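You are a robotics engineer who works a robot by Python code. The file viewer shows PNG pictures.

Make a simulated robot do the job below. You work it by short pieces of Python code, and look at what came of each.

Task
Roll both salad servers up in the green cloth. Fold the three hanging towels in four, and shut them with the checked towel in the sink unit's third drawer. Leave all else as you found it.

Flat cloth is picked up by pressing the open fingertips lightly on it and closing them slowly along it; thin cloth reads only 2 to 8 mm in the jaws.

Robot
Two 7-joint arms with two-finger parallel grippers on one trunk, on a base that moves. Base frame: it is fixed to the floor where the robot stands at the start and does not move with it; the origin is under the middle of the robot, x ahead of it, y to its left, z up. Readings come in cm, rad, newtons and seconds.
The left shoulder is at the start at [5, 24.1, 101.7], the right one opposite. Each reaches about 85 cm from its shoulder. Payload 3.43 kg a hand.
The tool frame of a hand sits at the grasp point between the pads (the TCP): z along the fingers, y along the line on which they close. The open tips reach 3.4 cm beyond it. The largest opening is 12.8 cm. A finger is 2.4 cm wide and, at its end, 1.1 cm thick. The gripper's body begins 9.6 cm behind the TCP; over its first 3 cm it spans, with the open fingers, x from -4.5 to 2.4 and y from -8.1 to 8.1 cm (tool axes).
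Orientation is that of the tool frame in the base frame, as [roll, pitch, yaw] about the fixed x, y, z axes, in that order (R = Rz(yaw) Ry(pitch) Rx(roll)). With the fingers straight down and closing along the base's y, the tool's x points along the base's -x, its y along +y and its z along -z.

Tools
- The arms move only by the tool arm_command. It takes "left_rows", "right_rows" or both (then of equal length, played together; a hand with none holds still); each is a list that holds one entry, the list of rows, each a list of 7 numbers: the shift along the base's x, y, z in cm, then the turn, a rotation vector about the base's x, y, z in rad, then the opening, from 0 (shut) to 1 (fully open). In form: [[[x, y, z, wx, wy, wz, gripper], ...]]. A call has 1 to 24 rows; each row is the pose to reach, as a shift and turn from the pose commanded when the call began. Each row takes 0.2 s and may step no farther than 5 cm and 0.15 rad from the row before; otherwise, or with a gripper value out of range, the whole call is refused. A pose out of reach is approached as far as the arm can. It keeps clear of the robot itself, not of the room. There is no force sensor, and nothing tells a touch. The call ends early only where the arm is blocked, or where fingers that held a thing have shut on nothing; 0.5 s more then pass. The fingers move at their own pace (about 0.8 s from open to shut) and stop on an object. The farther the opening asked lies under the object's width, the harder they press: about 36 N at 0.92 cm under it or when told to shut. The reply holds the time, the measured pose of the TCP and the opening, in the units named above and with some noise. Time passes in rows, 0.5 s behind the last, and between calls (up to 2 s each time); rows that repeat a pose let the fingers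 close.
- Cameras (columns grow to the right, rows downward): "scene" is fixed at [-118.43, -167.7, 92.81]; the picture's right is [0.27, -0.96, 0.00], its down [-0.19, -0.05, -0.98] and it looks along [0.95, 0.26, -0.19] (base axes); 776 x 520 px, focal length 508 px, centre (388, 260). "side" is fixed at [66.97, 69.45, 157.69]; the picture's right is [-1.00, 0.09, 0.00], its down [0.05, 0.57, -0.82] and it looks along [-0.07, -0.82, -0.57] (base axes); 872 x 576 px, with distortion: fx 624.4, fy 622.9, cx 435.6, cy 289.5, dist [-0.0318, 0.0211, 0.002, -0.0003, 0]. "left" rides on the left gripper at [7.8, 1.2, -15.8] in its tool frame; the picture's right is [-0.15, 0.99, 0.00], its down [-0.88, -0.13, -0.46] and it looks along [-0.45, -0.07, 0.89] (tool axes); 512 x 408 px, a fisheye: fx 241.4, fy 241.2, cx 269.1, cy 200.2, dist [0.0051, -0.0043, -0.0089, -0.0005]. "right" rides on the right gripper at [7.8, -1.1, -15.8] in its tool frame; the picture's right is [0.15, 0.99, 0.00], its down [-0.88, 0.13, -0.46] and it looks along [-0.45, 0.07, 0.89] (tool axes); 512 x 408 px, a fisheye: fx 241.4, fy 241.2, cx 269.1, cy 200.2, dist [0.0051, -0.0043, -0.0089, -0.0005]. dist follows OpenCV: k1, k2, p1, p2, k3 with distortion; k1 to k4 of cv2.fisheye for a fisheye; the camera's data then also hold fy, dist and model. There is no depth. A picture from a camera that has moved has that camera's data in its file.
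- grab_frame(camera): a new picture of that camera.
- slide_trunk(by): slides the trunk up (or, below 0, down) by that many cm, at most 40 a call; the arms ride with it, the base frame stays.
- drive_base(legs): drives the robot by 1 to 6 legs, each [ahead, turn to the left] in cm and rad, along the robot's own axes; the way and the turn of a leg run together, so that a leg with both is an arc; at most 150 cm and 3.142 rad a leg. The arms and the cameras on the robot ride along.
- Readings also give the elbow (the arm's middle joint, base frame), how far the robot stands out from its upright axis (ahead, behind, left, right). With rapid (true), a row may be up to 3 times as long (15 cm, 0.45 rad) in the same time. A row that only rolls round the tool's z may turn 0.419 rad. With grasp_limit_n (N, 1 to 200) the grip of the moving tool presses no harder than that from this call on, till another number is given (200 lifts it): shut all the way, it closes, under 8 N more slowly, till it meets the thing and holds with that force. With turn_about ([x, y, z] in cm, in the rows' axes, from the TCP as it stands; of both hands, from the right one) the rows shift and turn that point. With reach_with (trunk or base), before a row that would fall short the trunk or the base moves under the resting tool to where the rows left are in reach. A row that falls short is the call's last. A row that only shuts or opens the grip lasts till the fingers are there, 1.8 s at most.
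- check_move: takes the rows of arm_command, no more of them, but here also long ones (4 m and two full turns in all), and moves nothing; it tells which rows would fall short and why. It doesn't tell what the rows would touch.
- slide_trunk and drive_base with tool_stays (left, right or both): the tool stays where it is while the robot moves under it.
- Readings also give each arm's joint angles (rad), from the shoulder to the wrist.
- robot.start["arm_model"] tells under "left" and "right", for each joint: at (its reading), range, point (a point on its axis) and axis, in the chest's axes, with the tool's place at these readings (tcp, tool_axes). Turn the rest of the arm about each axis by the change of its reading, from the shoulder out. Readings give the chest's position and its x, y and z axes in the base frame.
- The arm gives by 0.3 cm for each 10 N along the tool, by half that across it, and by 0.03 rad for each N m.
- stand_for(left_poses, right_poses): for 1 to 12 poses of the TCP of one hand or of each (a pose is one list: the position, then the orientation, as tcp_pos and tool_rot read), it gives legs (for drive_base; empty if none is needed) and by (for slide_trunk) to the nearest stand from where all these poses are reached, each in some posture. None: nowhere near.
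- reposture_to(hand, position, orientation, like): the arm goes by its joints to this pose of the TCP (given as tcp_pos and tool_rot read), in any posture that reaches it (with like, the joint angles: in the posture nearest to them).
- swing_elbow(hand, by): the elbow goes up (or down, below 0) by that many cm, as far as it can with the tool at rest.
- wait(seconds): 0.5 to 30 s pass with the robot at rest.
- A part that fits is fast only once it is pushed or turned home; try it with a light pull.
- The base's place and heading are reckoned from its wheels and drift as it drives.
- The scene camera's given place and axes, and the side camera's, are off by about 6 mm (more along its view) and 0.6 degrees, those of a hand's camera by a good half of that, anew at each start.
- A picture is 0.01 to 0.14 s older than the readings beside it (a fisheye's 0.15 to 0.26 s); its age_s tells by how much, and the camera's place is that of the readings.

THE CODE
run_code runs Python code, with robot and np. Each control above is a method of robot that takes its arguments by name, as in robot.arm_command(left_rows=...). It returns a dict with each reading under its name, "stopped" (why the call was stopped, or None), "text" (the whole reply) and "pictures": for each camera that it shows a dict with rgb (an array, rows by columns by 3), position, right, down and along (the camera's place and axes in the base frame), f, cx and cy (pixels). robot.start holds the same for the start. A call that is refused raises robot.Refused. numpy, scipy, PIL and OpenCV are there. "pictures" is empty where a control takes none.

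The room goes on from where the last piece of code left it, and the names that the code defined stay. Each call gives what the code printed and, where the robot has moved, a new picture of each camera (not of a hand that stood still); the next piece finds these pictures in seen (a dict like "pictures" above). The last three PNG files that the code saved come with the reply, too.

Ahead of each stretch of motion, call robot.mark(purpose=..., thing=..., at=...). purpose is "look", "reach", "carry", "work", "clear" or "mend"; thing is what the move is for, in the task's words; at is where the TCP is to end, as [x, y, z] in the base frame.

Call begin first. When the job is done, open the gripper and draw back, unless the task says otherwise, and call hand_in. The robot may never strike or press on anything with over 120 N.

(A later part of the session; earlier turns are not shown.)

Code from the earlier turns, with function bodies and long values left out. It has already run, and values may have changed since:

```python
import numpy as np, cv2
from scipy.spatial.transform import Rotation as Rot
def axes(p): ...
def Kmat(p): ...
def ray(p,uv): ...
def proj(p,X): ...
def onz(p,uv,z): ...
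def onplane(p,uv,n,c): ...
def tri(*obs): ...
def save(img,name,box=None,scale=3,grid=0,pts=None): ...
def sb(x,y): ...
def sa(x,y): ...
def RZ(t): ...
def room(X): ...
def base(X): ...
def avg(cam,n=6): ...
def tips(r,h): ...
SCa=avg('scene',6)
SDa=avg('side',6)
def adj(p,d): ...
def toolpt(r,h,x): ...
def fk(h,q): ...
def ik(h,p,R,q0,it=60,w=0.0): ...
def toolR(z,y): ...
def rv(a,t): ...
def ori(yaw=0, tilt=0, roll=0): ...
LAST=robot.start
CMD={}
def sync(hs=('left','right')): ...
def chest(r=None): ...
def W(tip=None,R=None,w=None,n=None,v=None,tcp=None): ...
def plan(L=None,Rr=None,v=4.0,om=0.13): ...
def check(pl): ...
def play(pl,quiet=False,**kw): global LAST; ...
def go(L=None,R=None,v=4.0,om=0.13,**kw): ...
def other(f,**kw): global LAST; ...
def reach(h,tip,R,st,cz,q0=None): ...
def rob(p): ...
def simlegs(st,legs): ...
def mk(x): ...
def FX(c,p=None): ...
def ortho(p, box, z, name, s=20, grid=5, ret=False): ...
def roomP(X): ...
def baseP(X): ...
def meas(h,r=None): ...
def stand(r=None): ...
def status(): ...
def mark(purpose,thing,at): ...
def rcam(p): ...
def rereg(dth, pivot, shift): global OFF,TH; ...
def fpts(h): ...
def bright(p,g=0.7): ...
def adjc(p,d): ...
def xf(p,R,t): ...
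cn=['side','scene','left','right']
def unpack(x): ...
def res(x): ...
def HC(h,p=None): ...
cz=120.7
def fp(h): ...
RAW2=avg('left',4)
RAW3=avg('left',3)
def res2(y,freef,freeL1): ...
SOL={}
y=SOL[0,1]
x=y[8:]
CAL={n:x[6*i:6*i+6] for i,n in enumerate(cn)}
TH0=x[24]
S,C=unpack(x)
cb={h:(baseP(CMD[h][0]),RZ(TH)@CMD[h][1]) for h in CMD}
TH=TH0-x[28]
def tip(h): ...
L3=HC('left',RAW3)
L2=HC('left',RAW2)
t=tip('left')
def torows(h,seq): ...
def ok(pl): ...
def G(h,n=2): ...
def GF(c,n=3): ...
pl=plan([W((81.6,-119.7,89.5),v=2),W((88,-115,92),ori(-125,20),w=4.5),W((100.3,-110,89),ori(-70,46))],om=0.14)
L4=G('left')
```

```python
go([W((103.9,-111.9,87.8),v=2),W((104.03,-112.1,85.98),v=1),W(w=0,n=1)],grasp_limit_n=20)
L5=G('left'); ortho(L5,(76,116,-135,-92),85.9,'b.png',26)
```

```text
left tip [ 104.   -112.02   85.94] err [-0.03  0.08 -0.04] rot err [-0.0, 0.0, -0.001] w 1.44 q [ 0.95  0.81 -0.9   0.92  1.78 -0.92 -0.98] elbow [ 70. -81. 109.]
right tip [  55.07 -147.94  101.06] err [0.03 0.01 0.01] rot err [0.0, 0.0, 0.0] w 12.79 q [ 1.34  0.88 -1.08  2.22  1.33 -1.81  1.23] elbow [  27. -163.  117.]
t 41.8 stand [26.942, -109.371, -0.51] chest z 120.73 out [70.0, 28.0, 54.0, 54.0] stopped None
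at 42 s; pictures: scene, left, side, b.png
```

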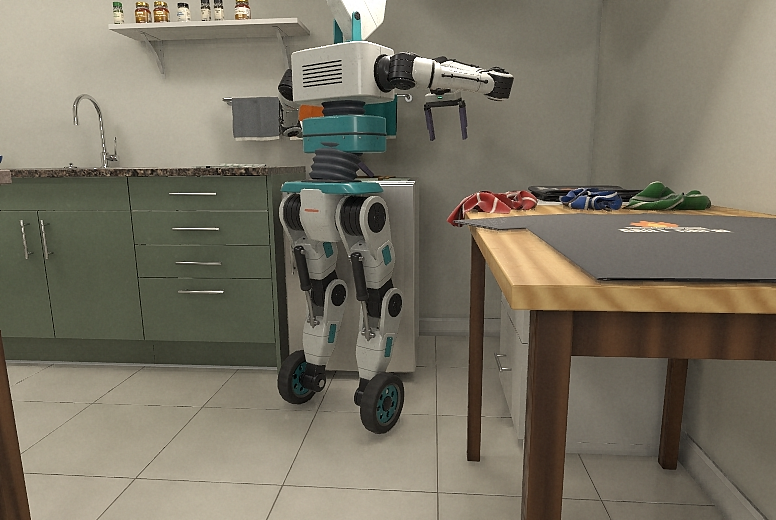

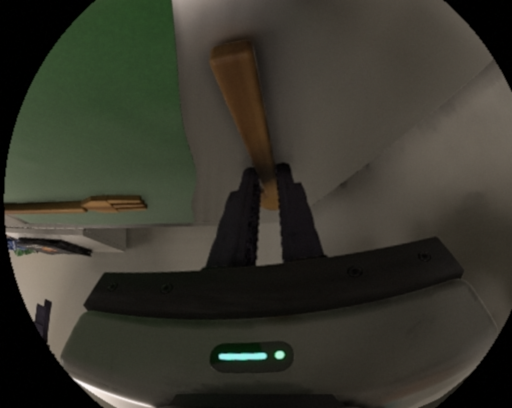

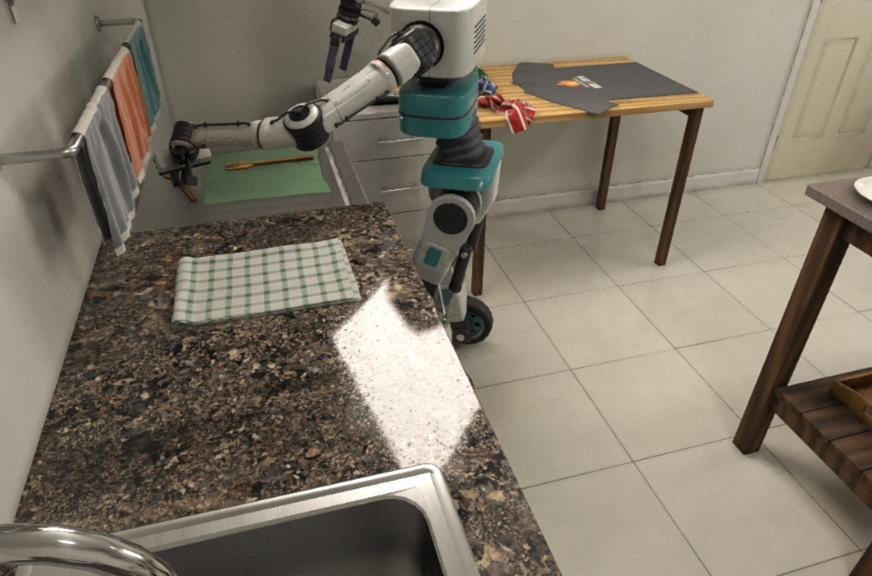

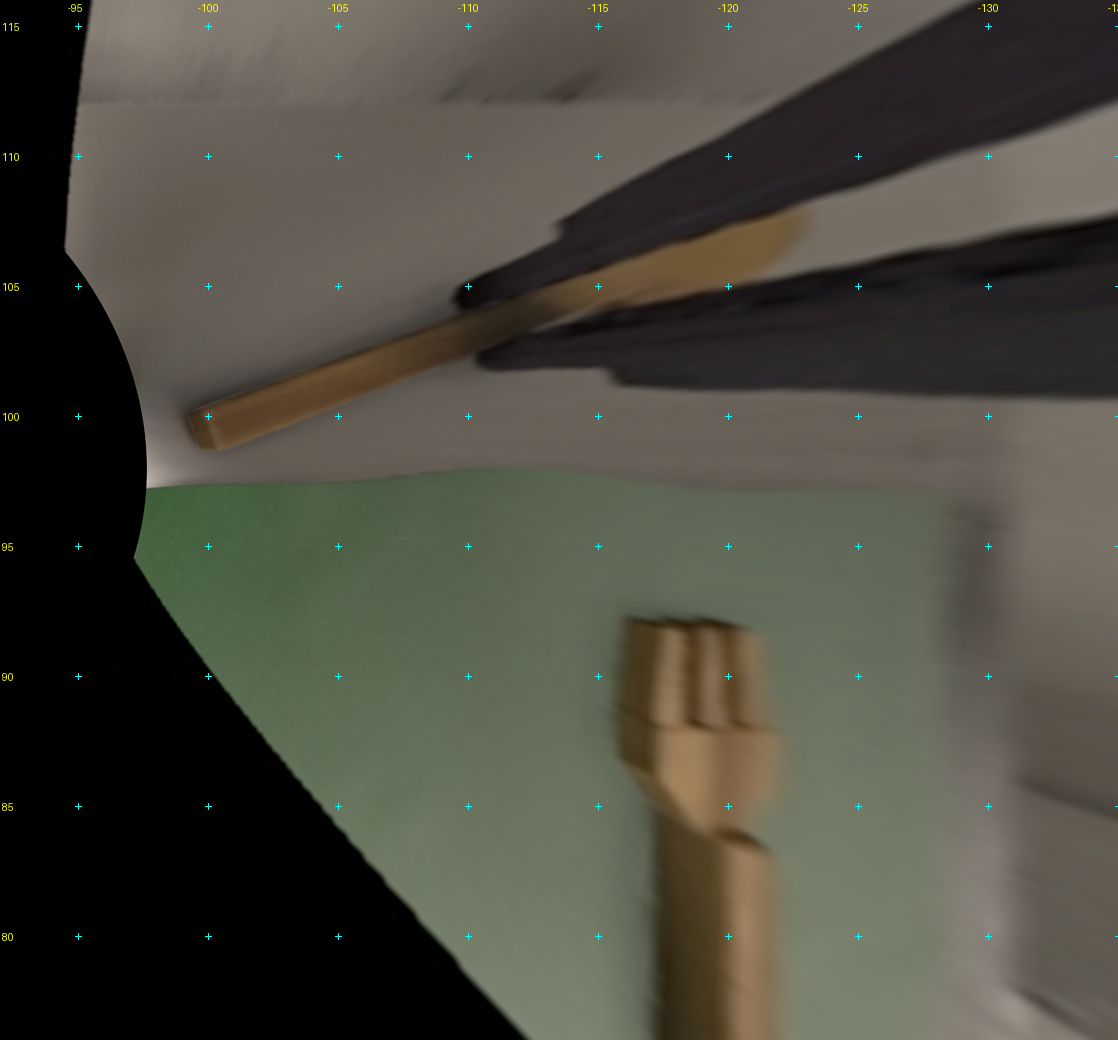

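```python
mark('carry','salad spoon',(77.3,-119.7,89.7))
play(ok(plan([W((102.5,-112,88),v=1.5),W((94,-114,90),ori(-50,46)),W((79.8,-119.7,89.3),ori(0,46)),W((79.8,-119.7,88.3),n=1)])))
L6=G('left'); ortho(L6,(56,100,-135,-105),86.2,'a.png',26); save(bright(L6),'b.png',(150,0,400,280),4,10)
save(GF('side'),'c.png',(190,110,350,210),8,10)
```

```text
13 rows: every row is in reach
left tip [  79.8  -119.65   88.27] err [-0.01  0.06 -0.03] rot err [-0.0, -0.002, -0.002] w 1.42 q [ 0.76  0.43 -1.17  2.    0.05 -1.95  1.55] elbow [ 67. -91. 100.]
right tip [  55.09 -147.93  101.07] err [0.04 0.02 0.01] rot err [-0.001, -0.002, 0.002] w 12.79 q [ 1.34  0.88 -1.08  2.22  1.33 -1.81  1.23] elbow [  27. -163.  117.]
t 44.9 stand [26.942, -109.371, -0.51] chest z 120.74 out [52.0, 28.0, 42.0, 54.0] stopped None
at 45 s; pictures: scene, left, side, a.png, b.png, c.png
```

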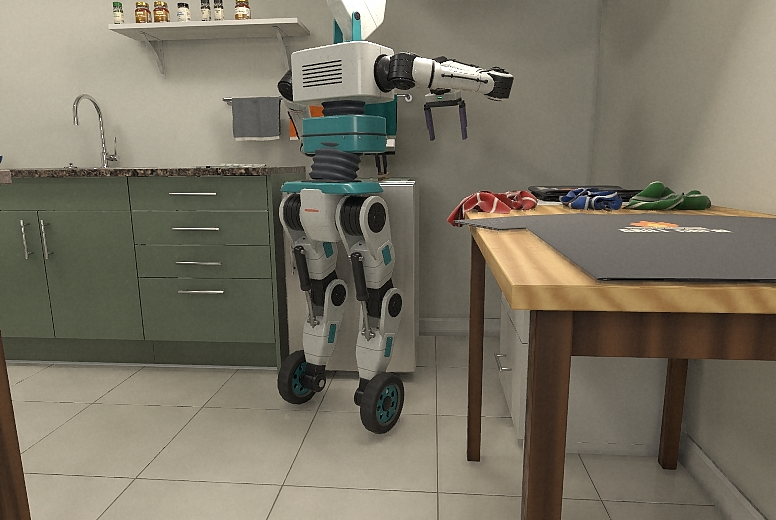

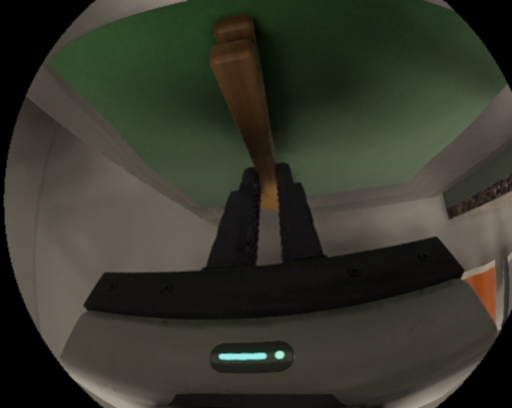

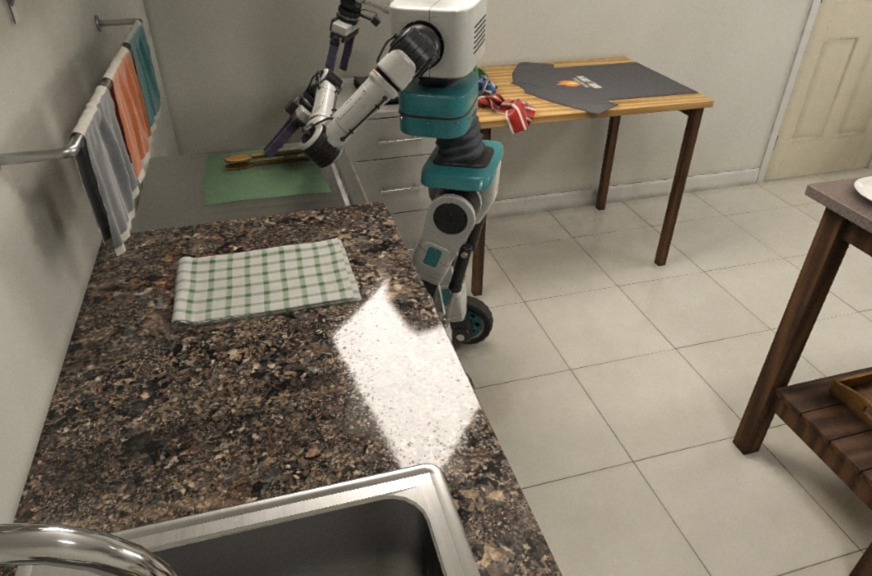

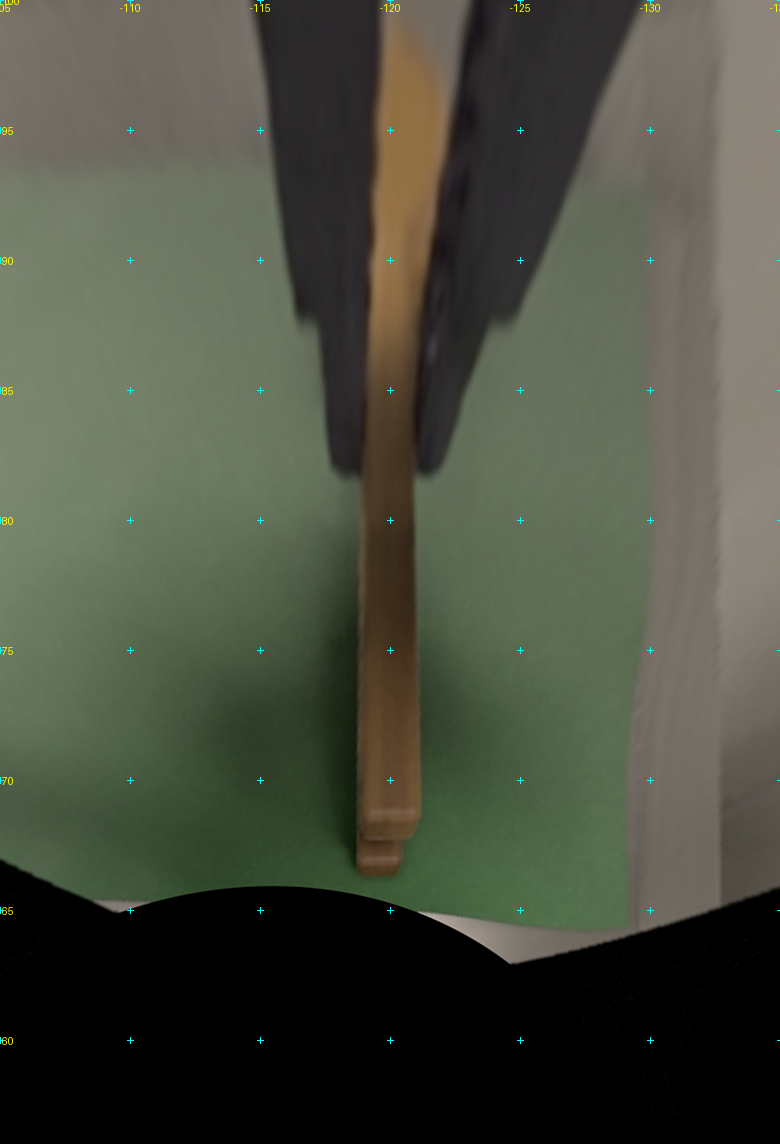

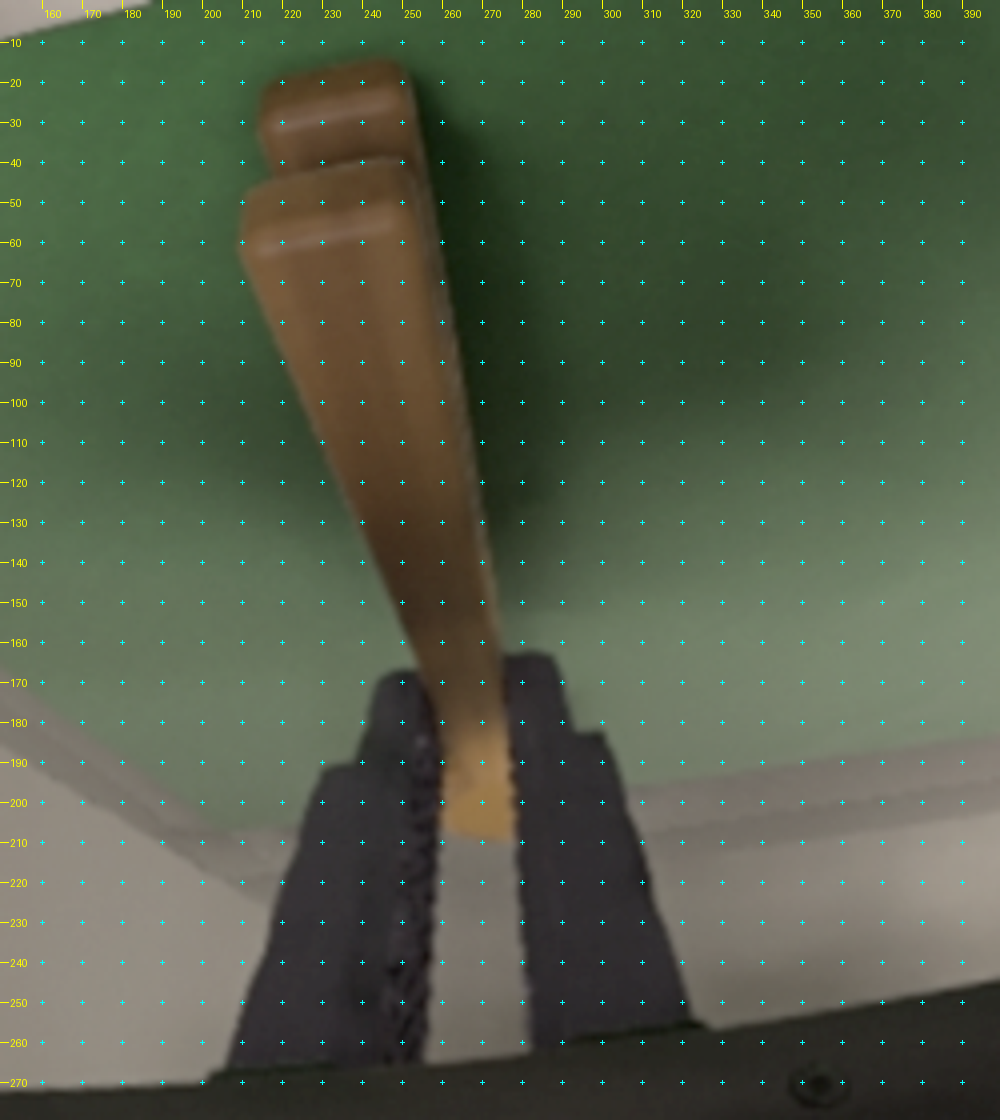

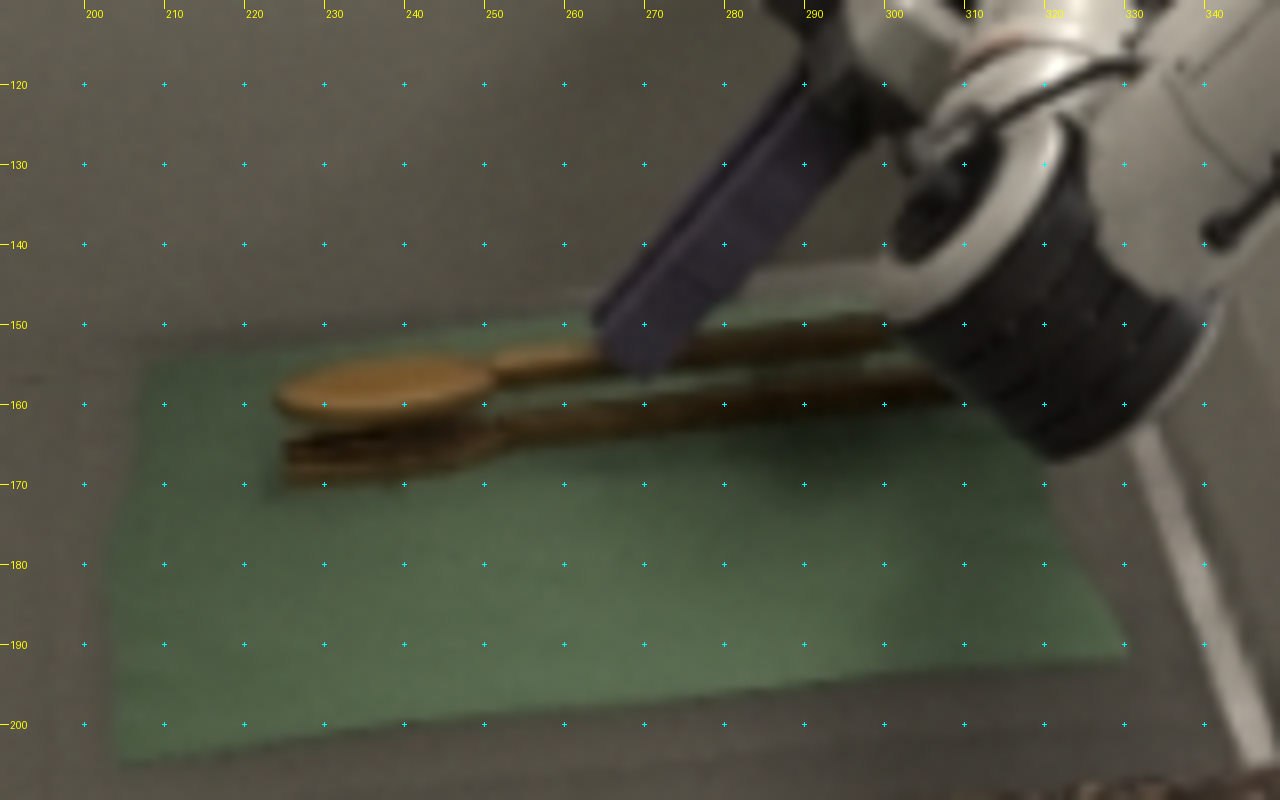

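```python
print(L6['position'])
for z in(86.0,86.2): print('fork',onz(L6,[(213.7,32),(252.7,22)],z-.4),onz(L6,(233,27.5),z))
print('spoon',onz(L6,[(209,62),(253.5,52)],87.9),onz(L6,(231,57),88.3))
print('spoon neck',onz(L6,[(256,165),(274.5,163)],87.9))
S_=GF('side'); print(onplane(S_,[(280,153.0),(280,155.3),(280,158.7),(280,162.3)],(0,1,0),-119.7))
```

```text
[  61.02 -118.44   96.04]
fork [[  67.32 -120.58   85.6 ]
 [  67.18 -118.71   85.6 ]] [  67.06 -119.6    86.  ]
fork [[  67.2  -120.54   85.8 ]
 [  67.06 -118.7    85.8 ]] [  66.94 -119.58   86.2 ]
spoon [[  67.36 -120.7    87.9 ]
 [  67.3  -118.84   87.9 ]] [  67.04 -119.7    88.3 ]
spoon neck [[  77.93 -120.31   87.9 ]
 [  78.04 -118.87   87.9 ]]
[[  75.99 -119.7    87.93]
 [  76.08 -119.7    87.24]
 [  76.22 -119.7    86.2 ]
 [  76.37 -119.7    85.09]]
at 45 s; pictures: none, as the robot has not moved
```

```python
go([W((79.75,-119.77,87.2),ori(-0.7,46),v=0.4),W(w=3.2,n=1)])
save(GF('side'),'c.png',(190,110,350,210),8,10)
L7=G('left'); save(bright(L7),'b.png',(150,0,400,280),4,10)
st=stand(); ql=LAST['left_joint angles']; qr=LAST['right_joint angles']
for n,h,t_,R in [('F','left',(92,-129,85.2),ori(0,15)),('F2','left',(92,-118.5,88.5),ori(0,15,-40)),('N','right',(69.5,-128,85.2),ori(0,10)),('N2','right',(69.5,-117,88),ori(0,10,0)),('N3','right',(69.5,-117,88),ori(0,5,-15)),('N4','right',(69.5,-117,88),ori(0,5,-30))]:
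    print(n,reach(h,t_,R,st,cz,ql if h=='left' else qr))
```

```text
left tip [  79.8  -119.69   87.21] err [0.05 0.08 0.01] rot err [0.0, -0.002, 0.001] w 3.22 q [ 0.74  0.43 -1.18  1.99  0.03 -1.92  1.56] elbow [ 66. -91. 100.]
right tip [  55.07 -147.94  101.05] err [0.03 0.01 0.  ] rot err [0.0, 0.0, 0.0] w 12.79 q [ 1.34  0.88 -1.08  2.22  1.33 -1.81  1.23] elbow [  27. -163.  117.]
t 46.0 stand [26.942, -109.371, -0.51] chest z 120.74 out [53.0, 28.0, 42.0, 54.0] stopped None
F (array([ 1.15,  0.09, -0.89,  0.82,  0.6 , -1.56,  1.03]), np.float64(0.0), 'elbow', array([  68.7, -103.8,  109. ]), 'ext', 57.5)
F2 (array([ 0.68,  0.86, -0.68,  1.62,  1.2 , -0.99,  1.03]), np.float64(0.0), 'elbow', array([ 66.8, -78. , 105.2]), 'ext', 45.0)
N (array([ 1.2 ,  0.15, -1.41,  1.55,  1.07, -1.54,  0.85]), np.float64(0.0), 'elbow', array([  43.6, -149.3,  109.9]), 'ext', 46.4)
N2 (array([ 1.26, -0.13, -1.45,  1.45,  1.09, -1.6 ,  1.02]), np.float64(0.0), 'elbow', array([  47.9, -141.7,  111.7]), 'ext', 48.4)
N3 (array([ 1.33, -0.38, -1.55,  1.16,  1.11, -1.76,  0.99]), np.float64(0.0), 'elbow', array([  49.8, -134.6,  114.1]), 'ext', 53.2)
N4 (array([ 1.17, -0.38, -1.47,  1.08,  0.86, -1.99,  1.11]), np.float64(0.408), 'elbow', array([  48.7, -133.8,  110. ]), 'ext', 54.4)
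at 46 s; pictures: scene, left, side, c.png, b.png
```

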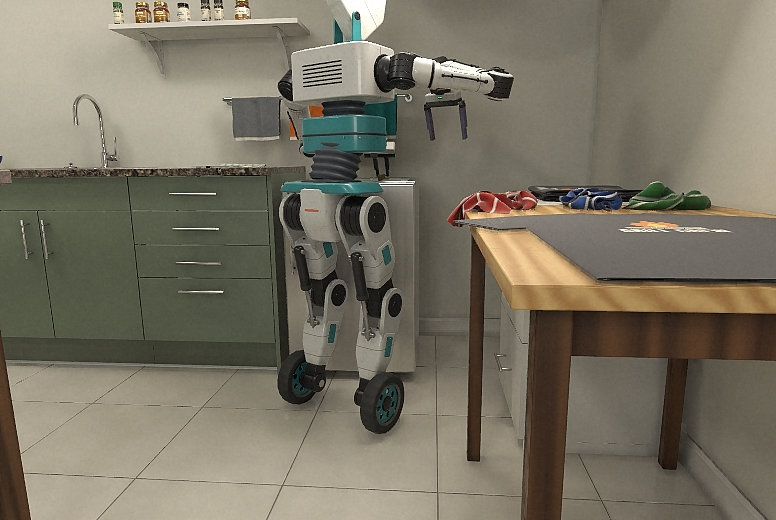

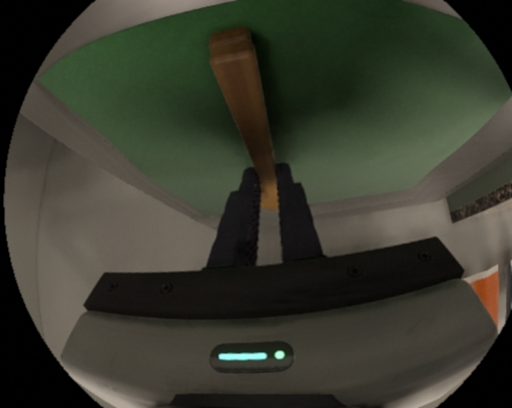

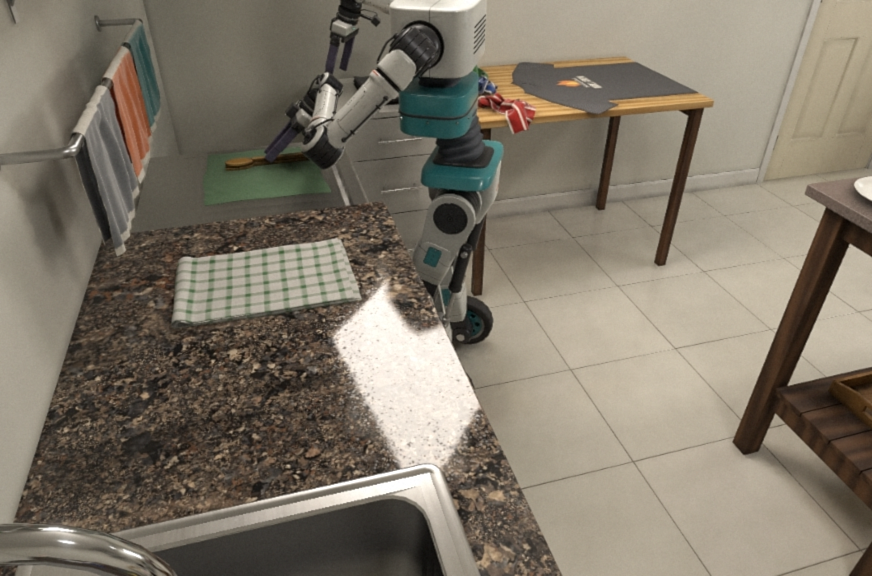

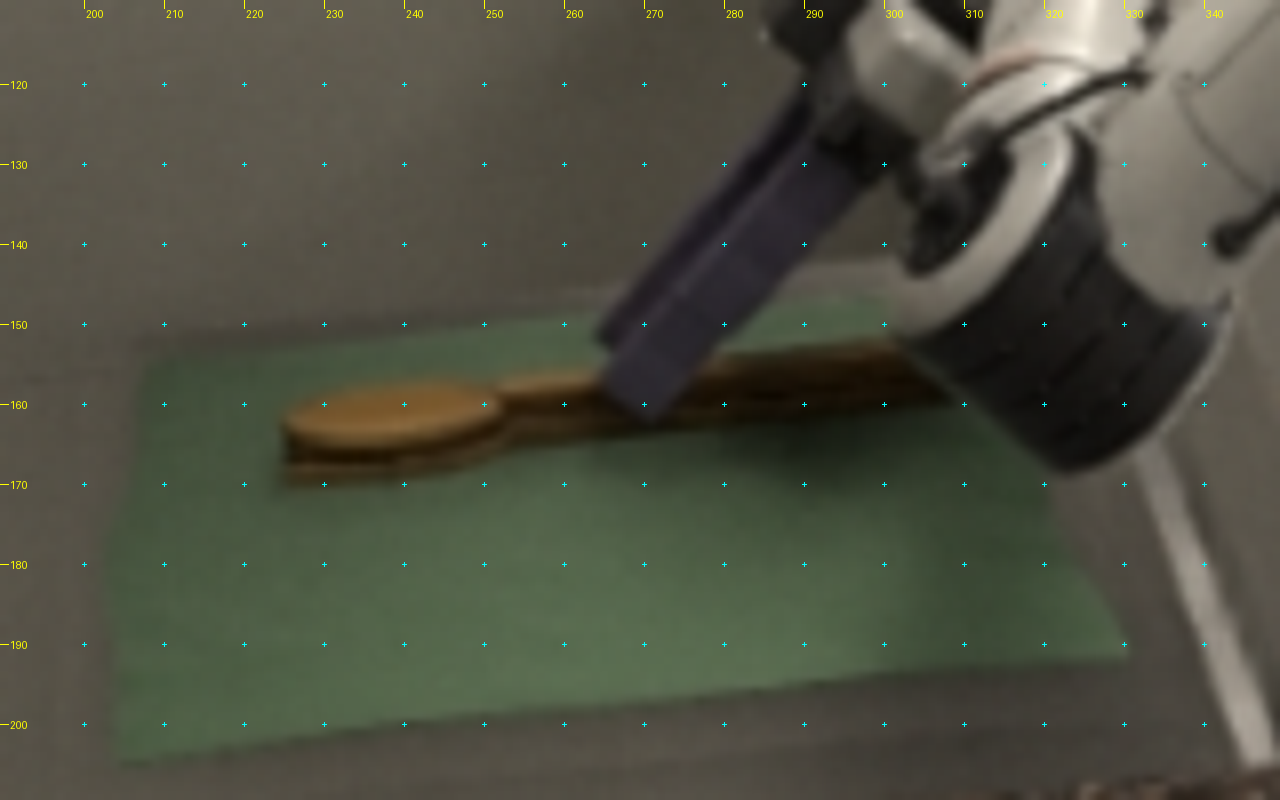

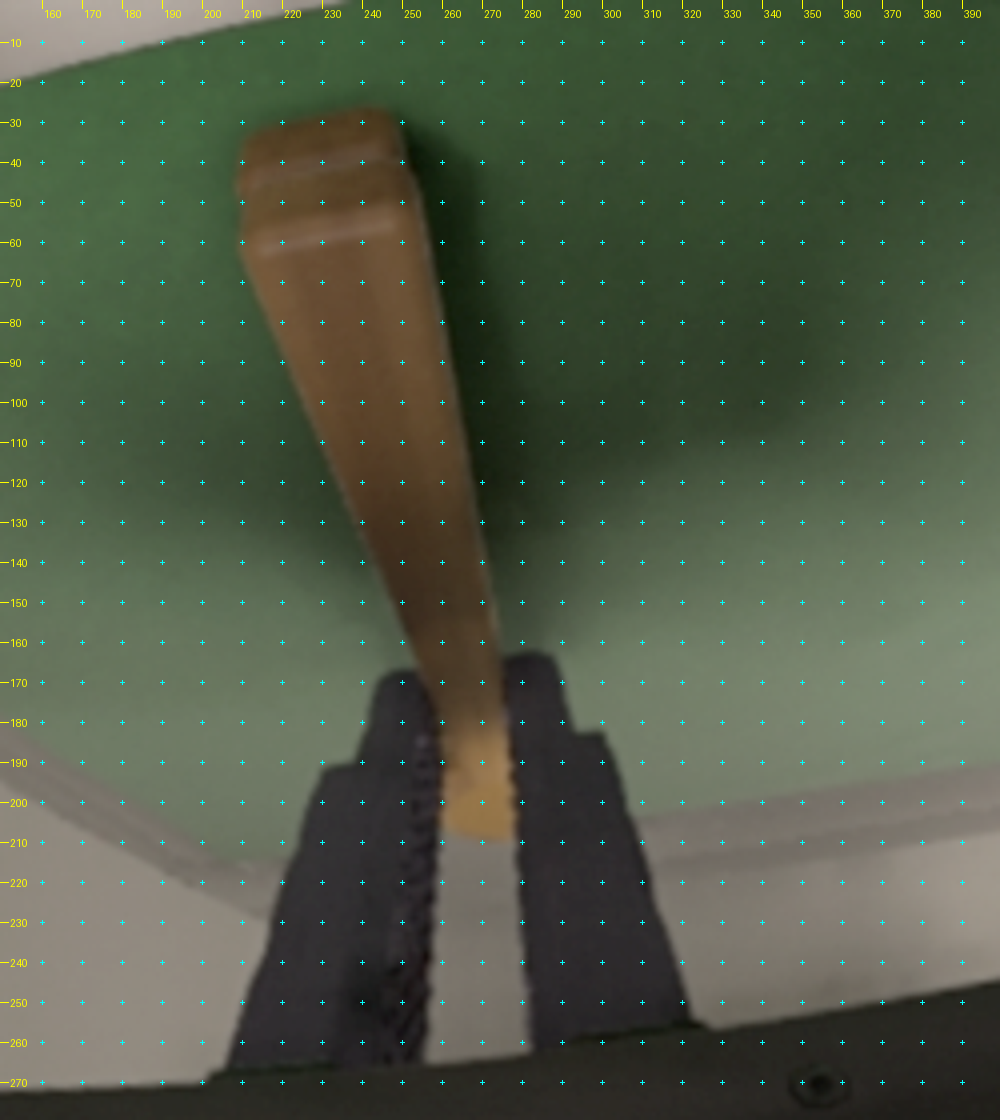

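```python
L7=G('left'); save(bright(L7),'c.png',(150,0,400,280),3,10)
mark('reach','green cloth',(91,-129,88.5))
play(ok(plan([W((80.3,-119.8,90.5),ori(0,42),v=2),W((91.5,-128.5,91),ori(0,15),w=4),W((92,-128.8,88.5),v=1.3)],
             [W((57,-145,100),ori(-22,16),w=11),W((69,-128.5,91),ori(0,8),w=4),W((69.5,-128,88.5))])))
L8=G('left'); R8=G('right')
ortho(L8,(76,104,-140,-110),85.15,'a.png',30); ortho(R8,(56,90,-140,-110),85.15,'b.png',30)
```

```text
10 rows: every row is in reach
left tip [  92.   -128.83   88.51] err [-0.01 -0.03  0.01] rot err [-0.0, -0.002, -0.002] w 4.03 q [ 1.16  0.09 -0.82  0.89  0.56 -1.65  1.02] elbow [  69. -104.  110.]
right tip [  69.52 -127.99   88.55] err [0.02 0.02 0.05] rot err [-0.002, -0.001, -0.002] w 3.96 q [ 1.26  0.13 -1.38  1.54  1.15 -1.62  0.84] elbow [  45. -149.  112.]
t 48.5 stand [26.942, -109.371, -0.51] chest z 120.77 out [68.0, 28.0, 33.0, 32.0] stopped None
at 48 s; pictures: scene, right, left, side, c.png, a.png, b.png
```

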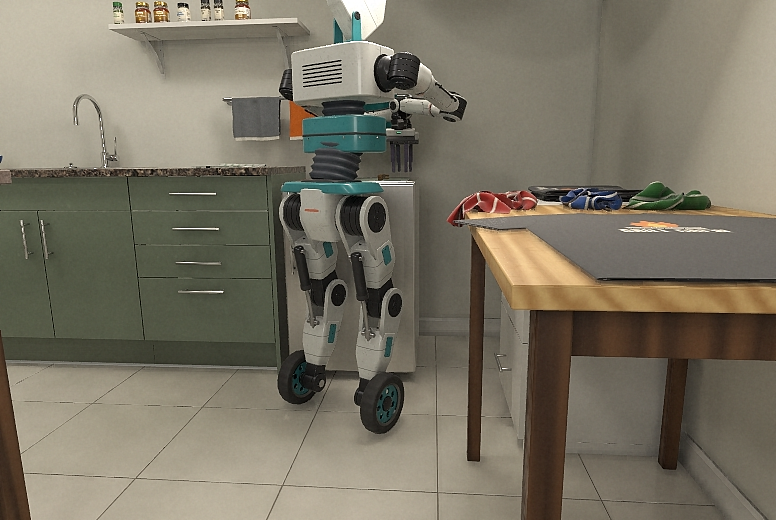

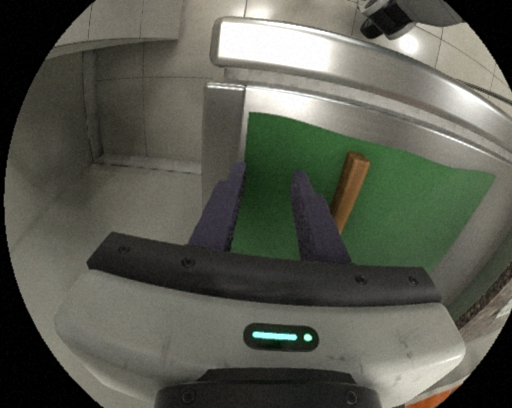

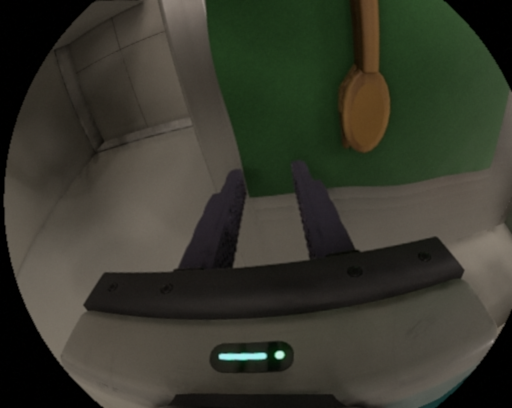

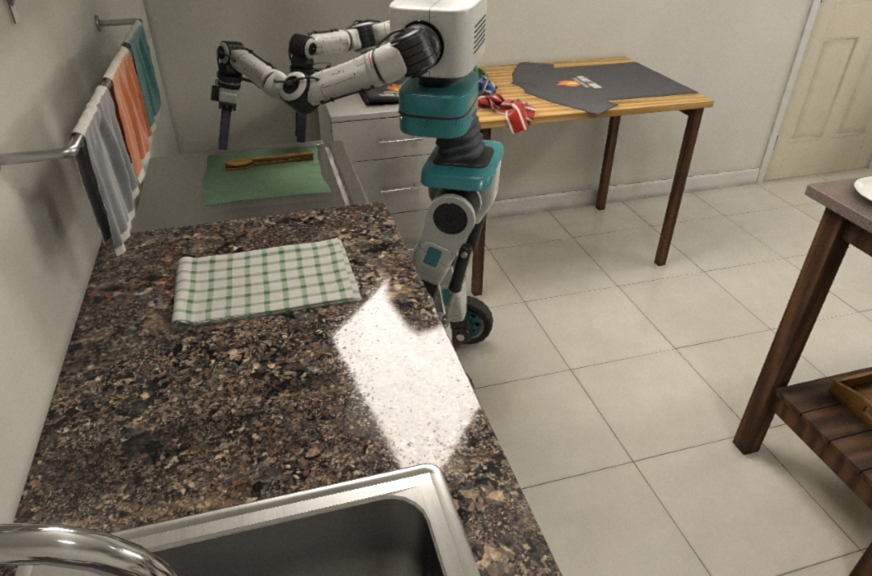

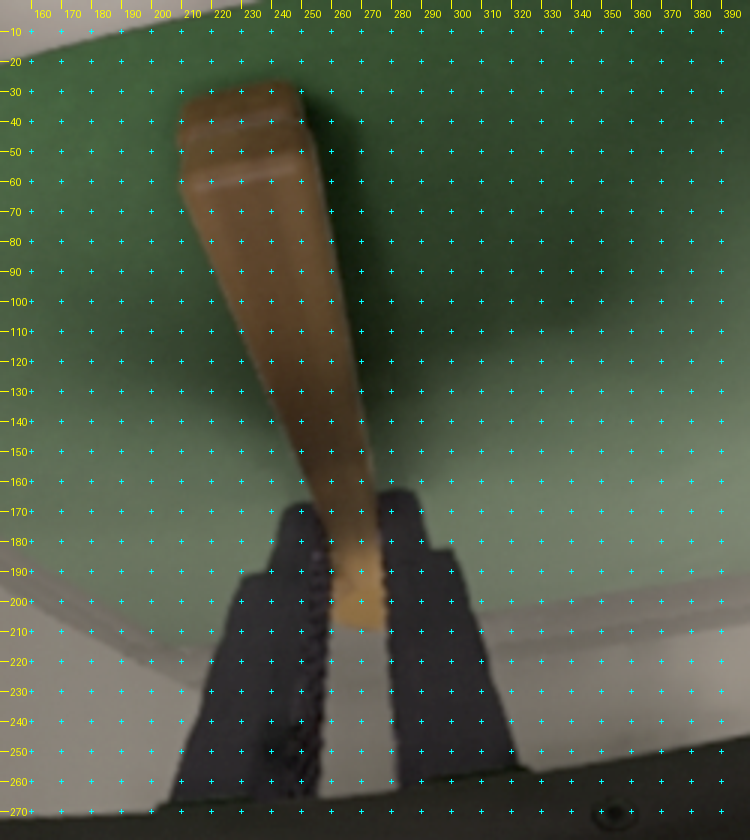

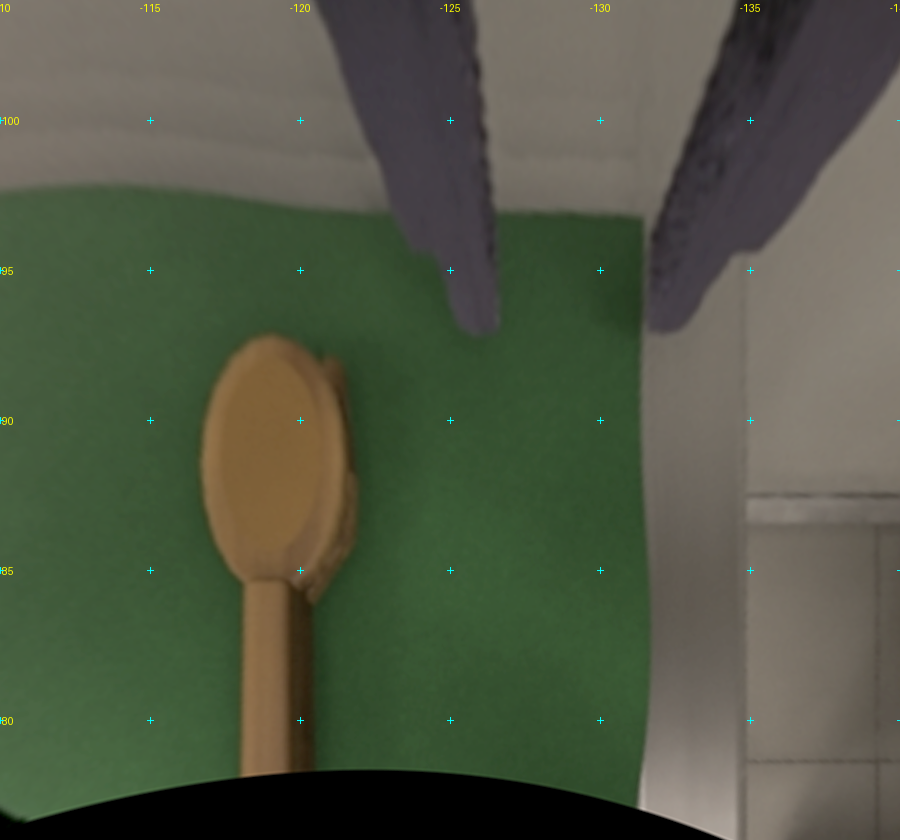

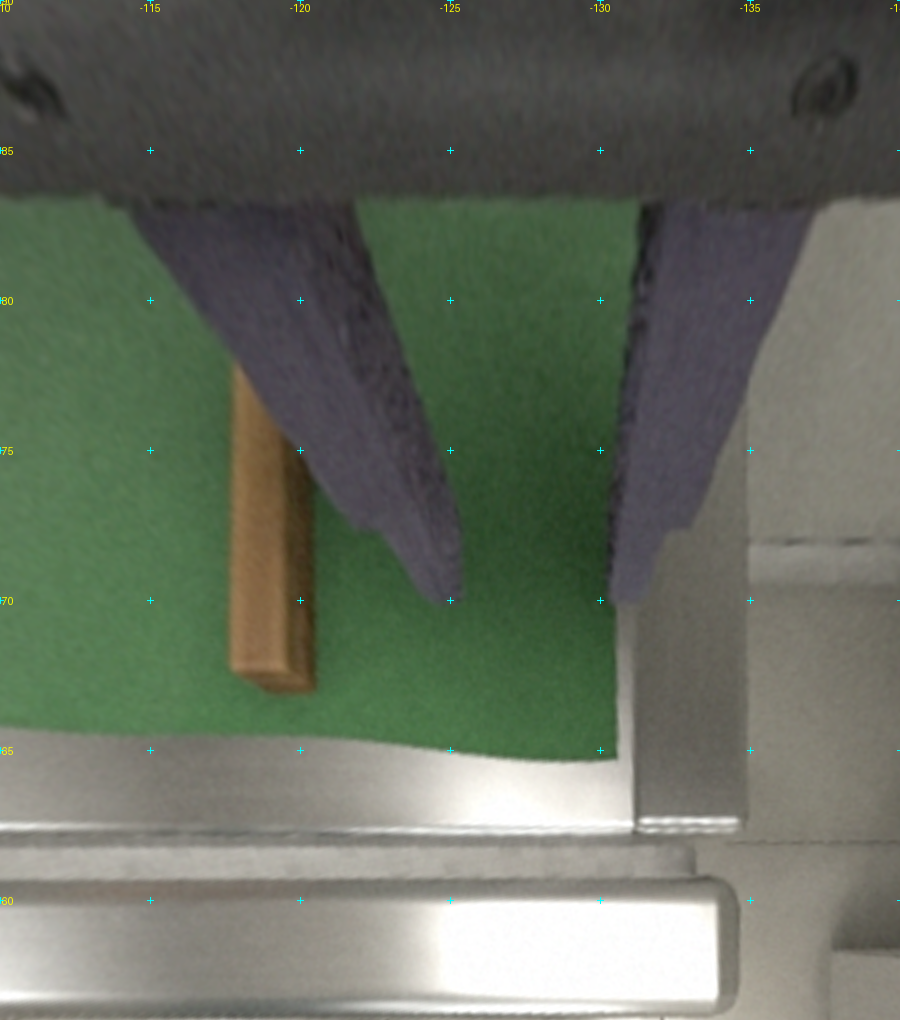

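```python
go([W((92,-128.65,86),v=1.5),W((92,-128.65,85.26),n=2),W((92,-128.65,85.26),w=3.5,n=1),W((92,-127.0,85.26),w=0,n=7),W((92,-126.85,85.26),n=2)],
   [W((69.5,-127.85,86),v=1.5),W((69.5,-127.85,85.12),n=2),W((69.5,-127.85,85.12),w=3.5,n=1),W((69.5,-126.2,85.12),w=0,n=7),W((69.5,-126.05,85.12),n=2)],grasp_limit_n=20)
save(GF('side'),'c.png',(190,110,350,210),8,10)
save(bright(G('left')),'a.png',(120,20,440,270),4); save(bright(G('right')),'b.png',(120,20,440,270),4)
```

```text
left tip [  91.95 -126.92   85.44] err [-0.06 -0.06  0.18] rot err [-0.002, -0.003, -0.002] w 0.19 q [ 1.07  0.15 -0.82  0.97  0.55 -1.62  1.03] elbow [  69. -102.  107.]
right tip [  69.46 -126.03   85.29] err [-0.05  0.03  0.17] rot err [-0.004, -0.003, 0.003] w 0.19 q [ 1.21  0.08 -1.42  1.51  1.09 -1.57  0.86] elbow [  45. -148.  110.]
t 57.0 stand [26.942, -109.371, -0.51] chest z 120.77 out [67.0, 28.0, 35.0, 30.0] stopped None
at 57 s; pictures: scene, right, left, side, c.png, a.png, b.png
```

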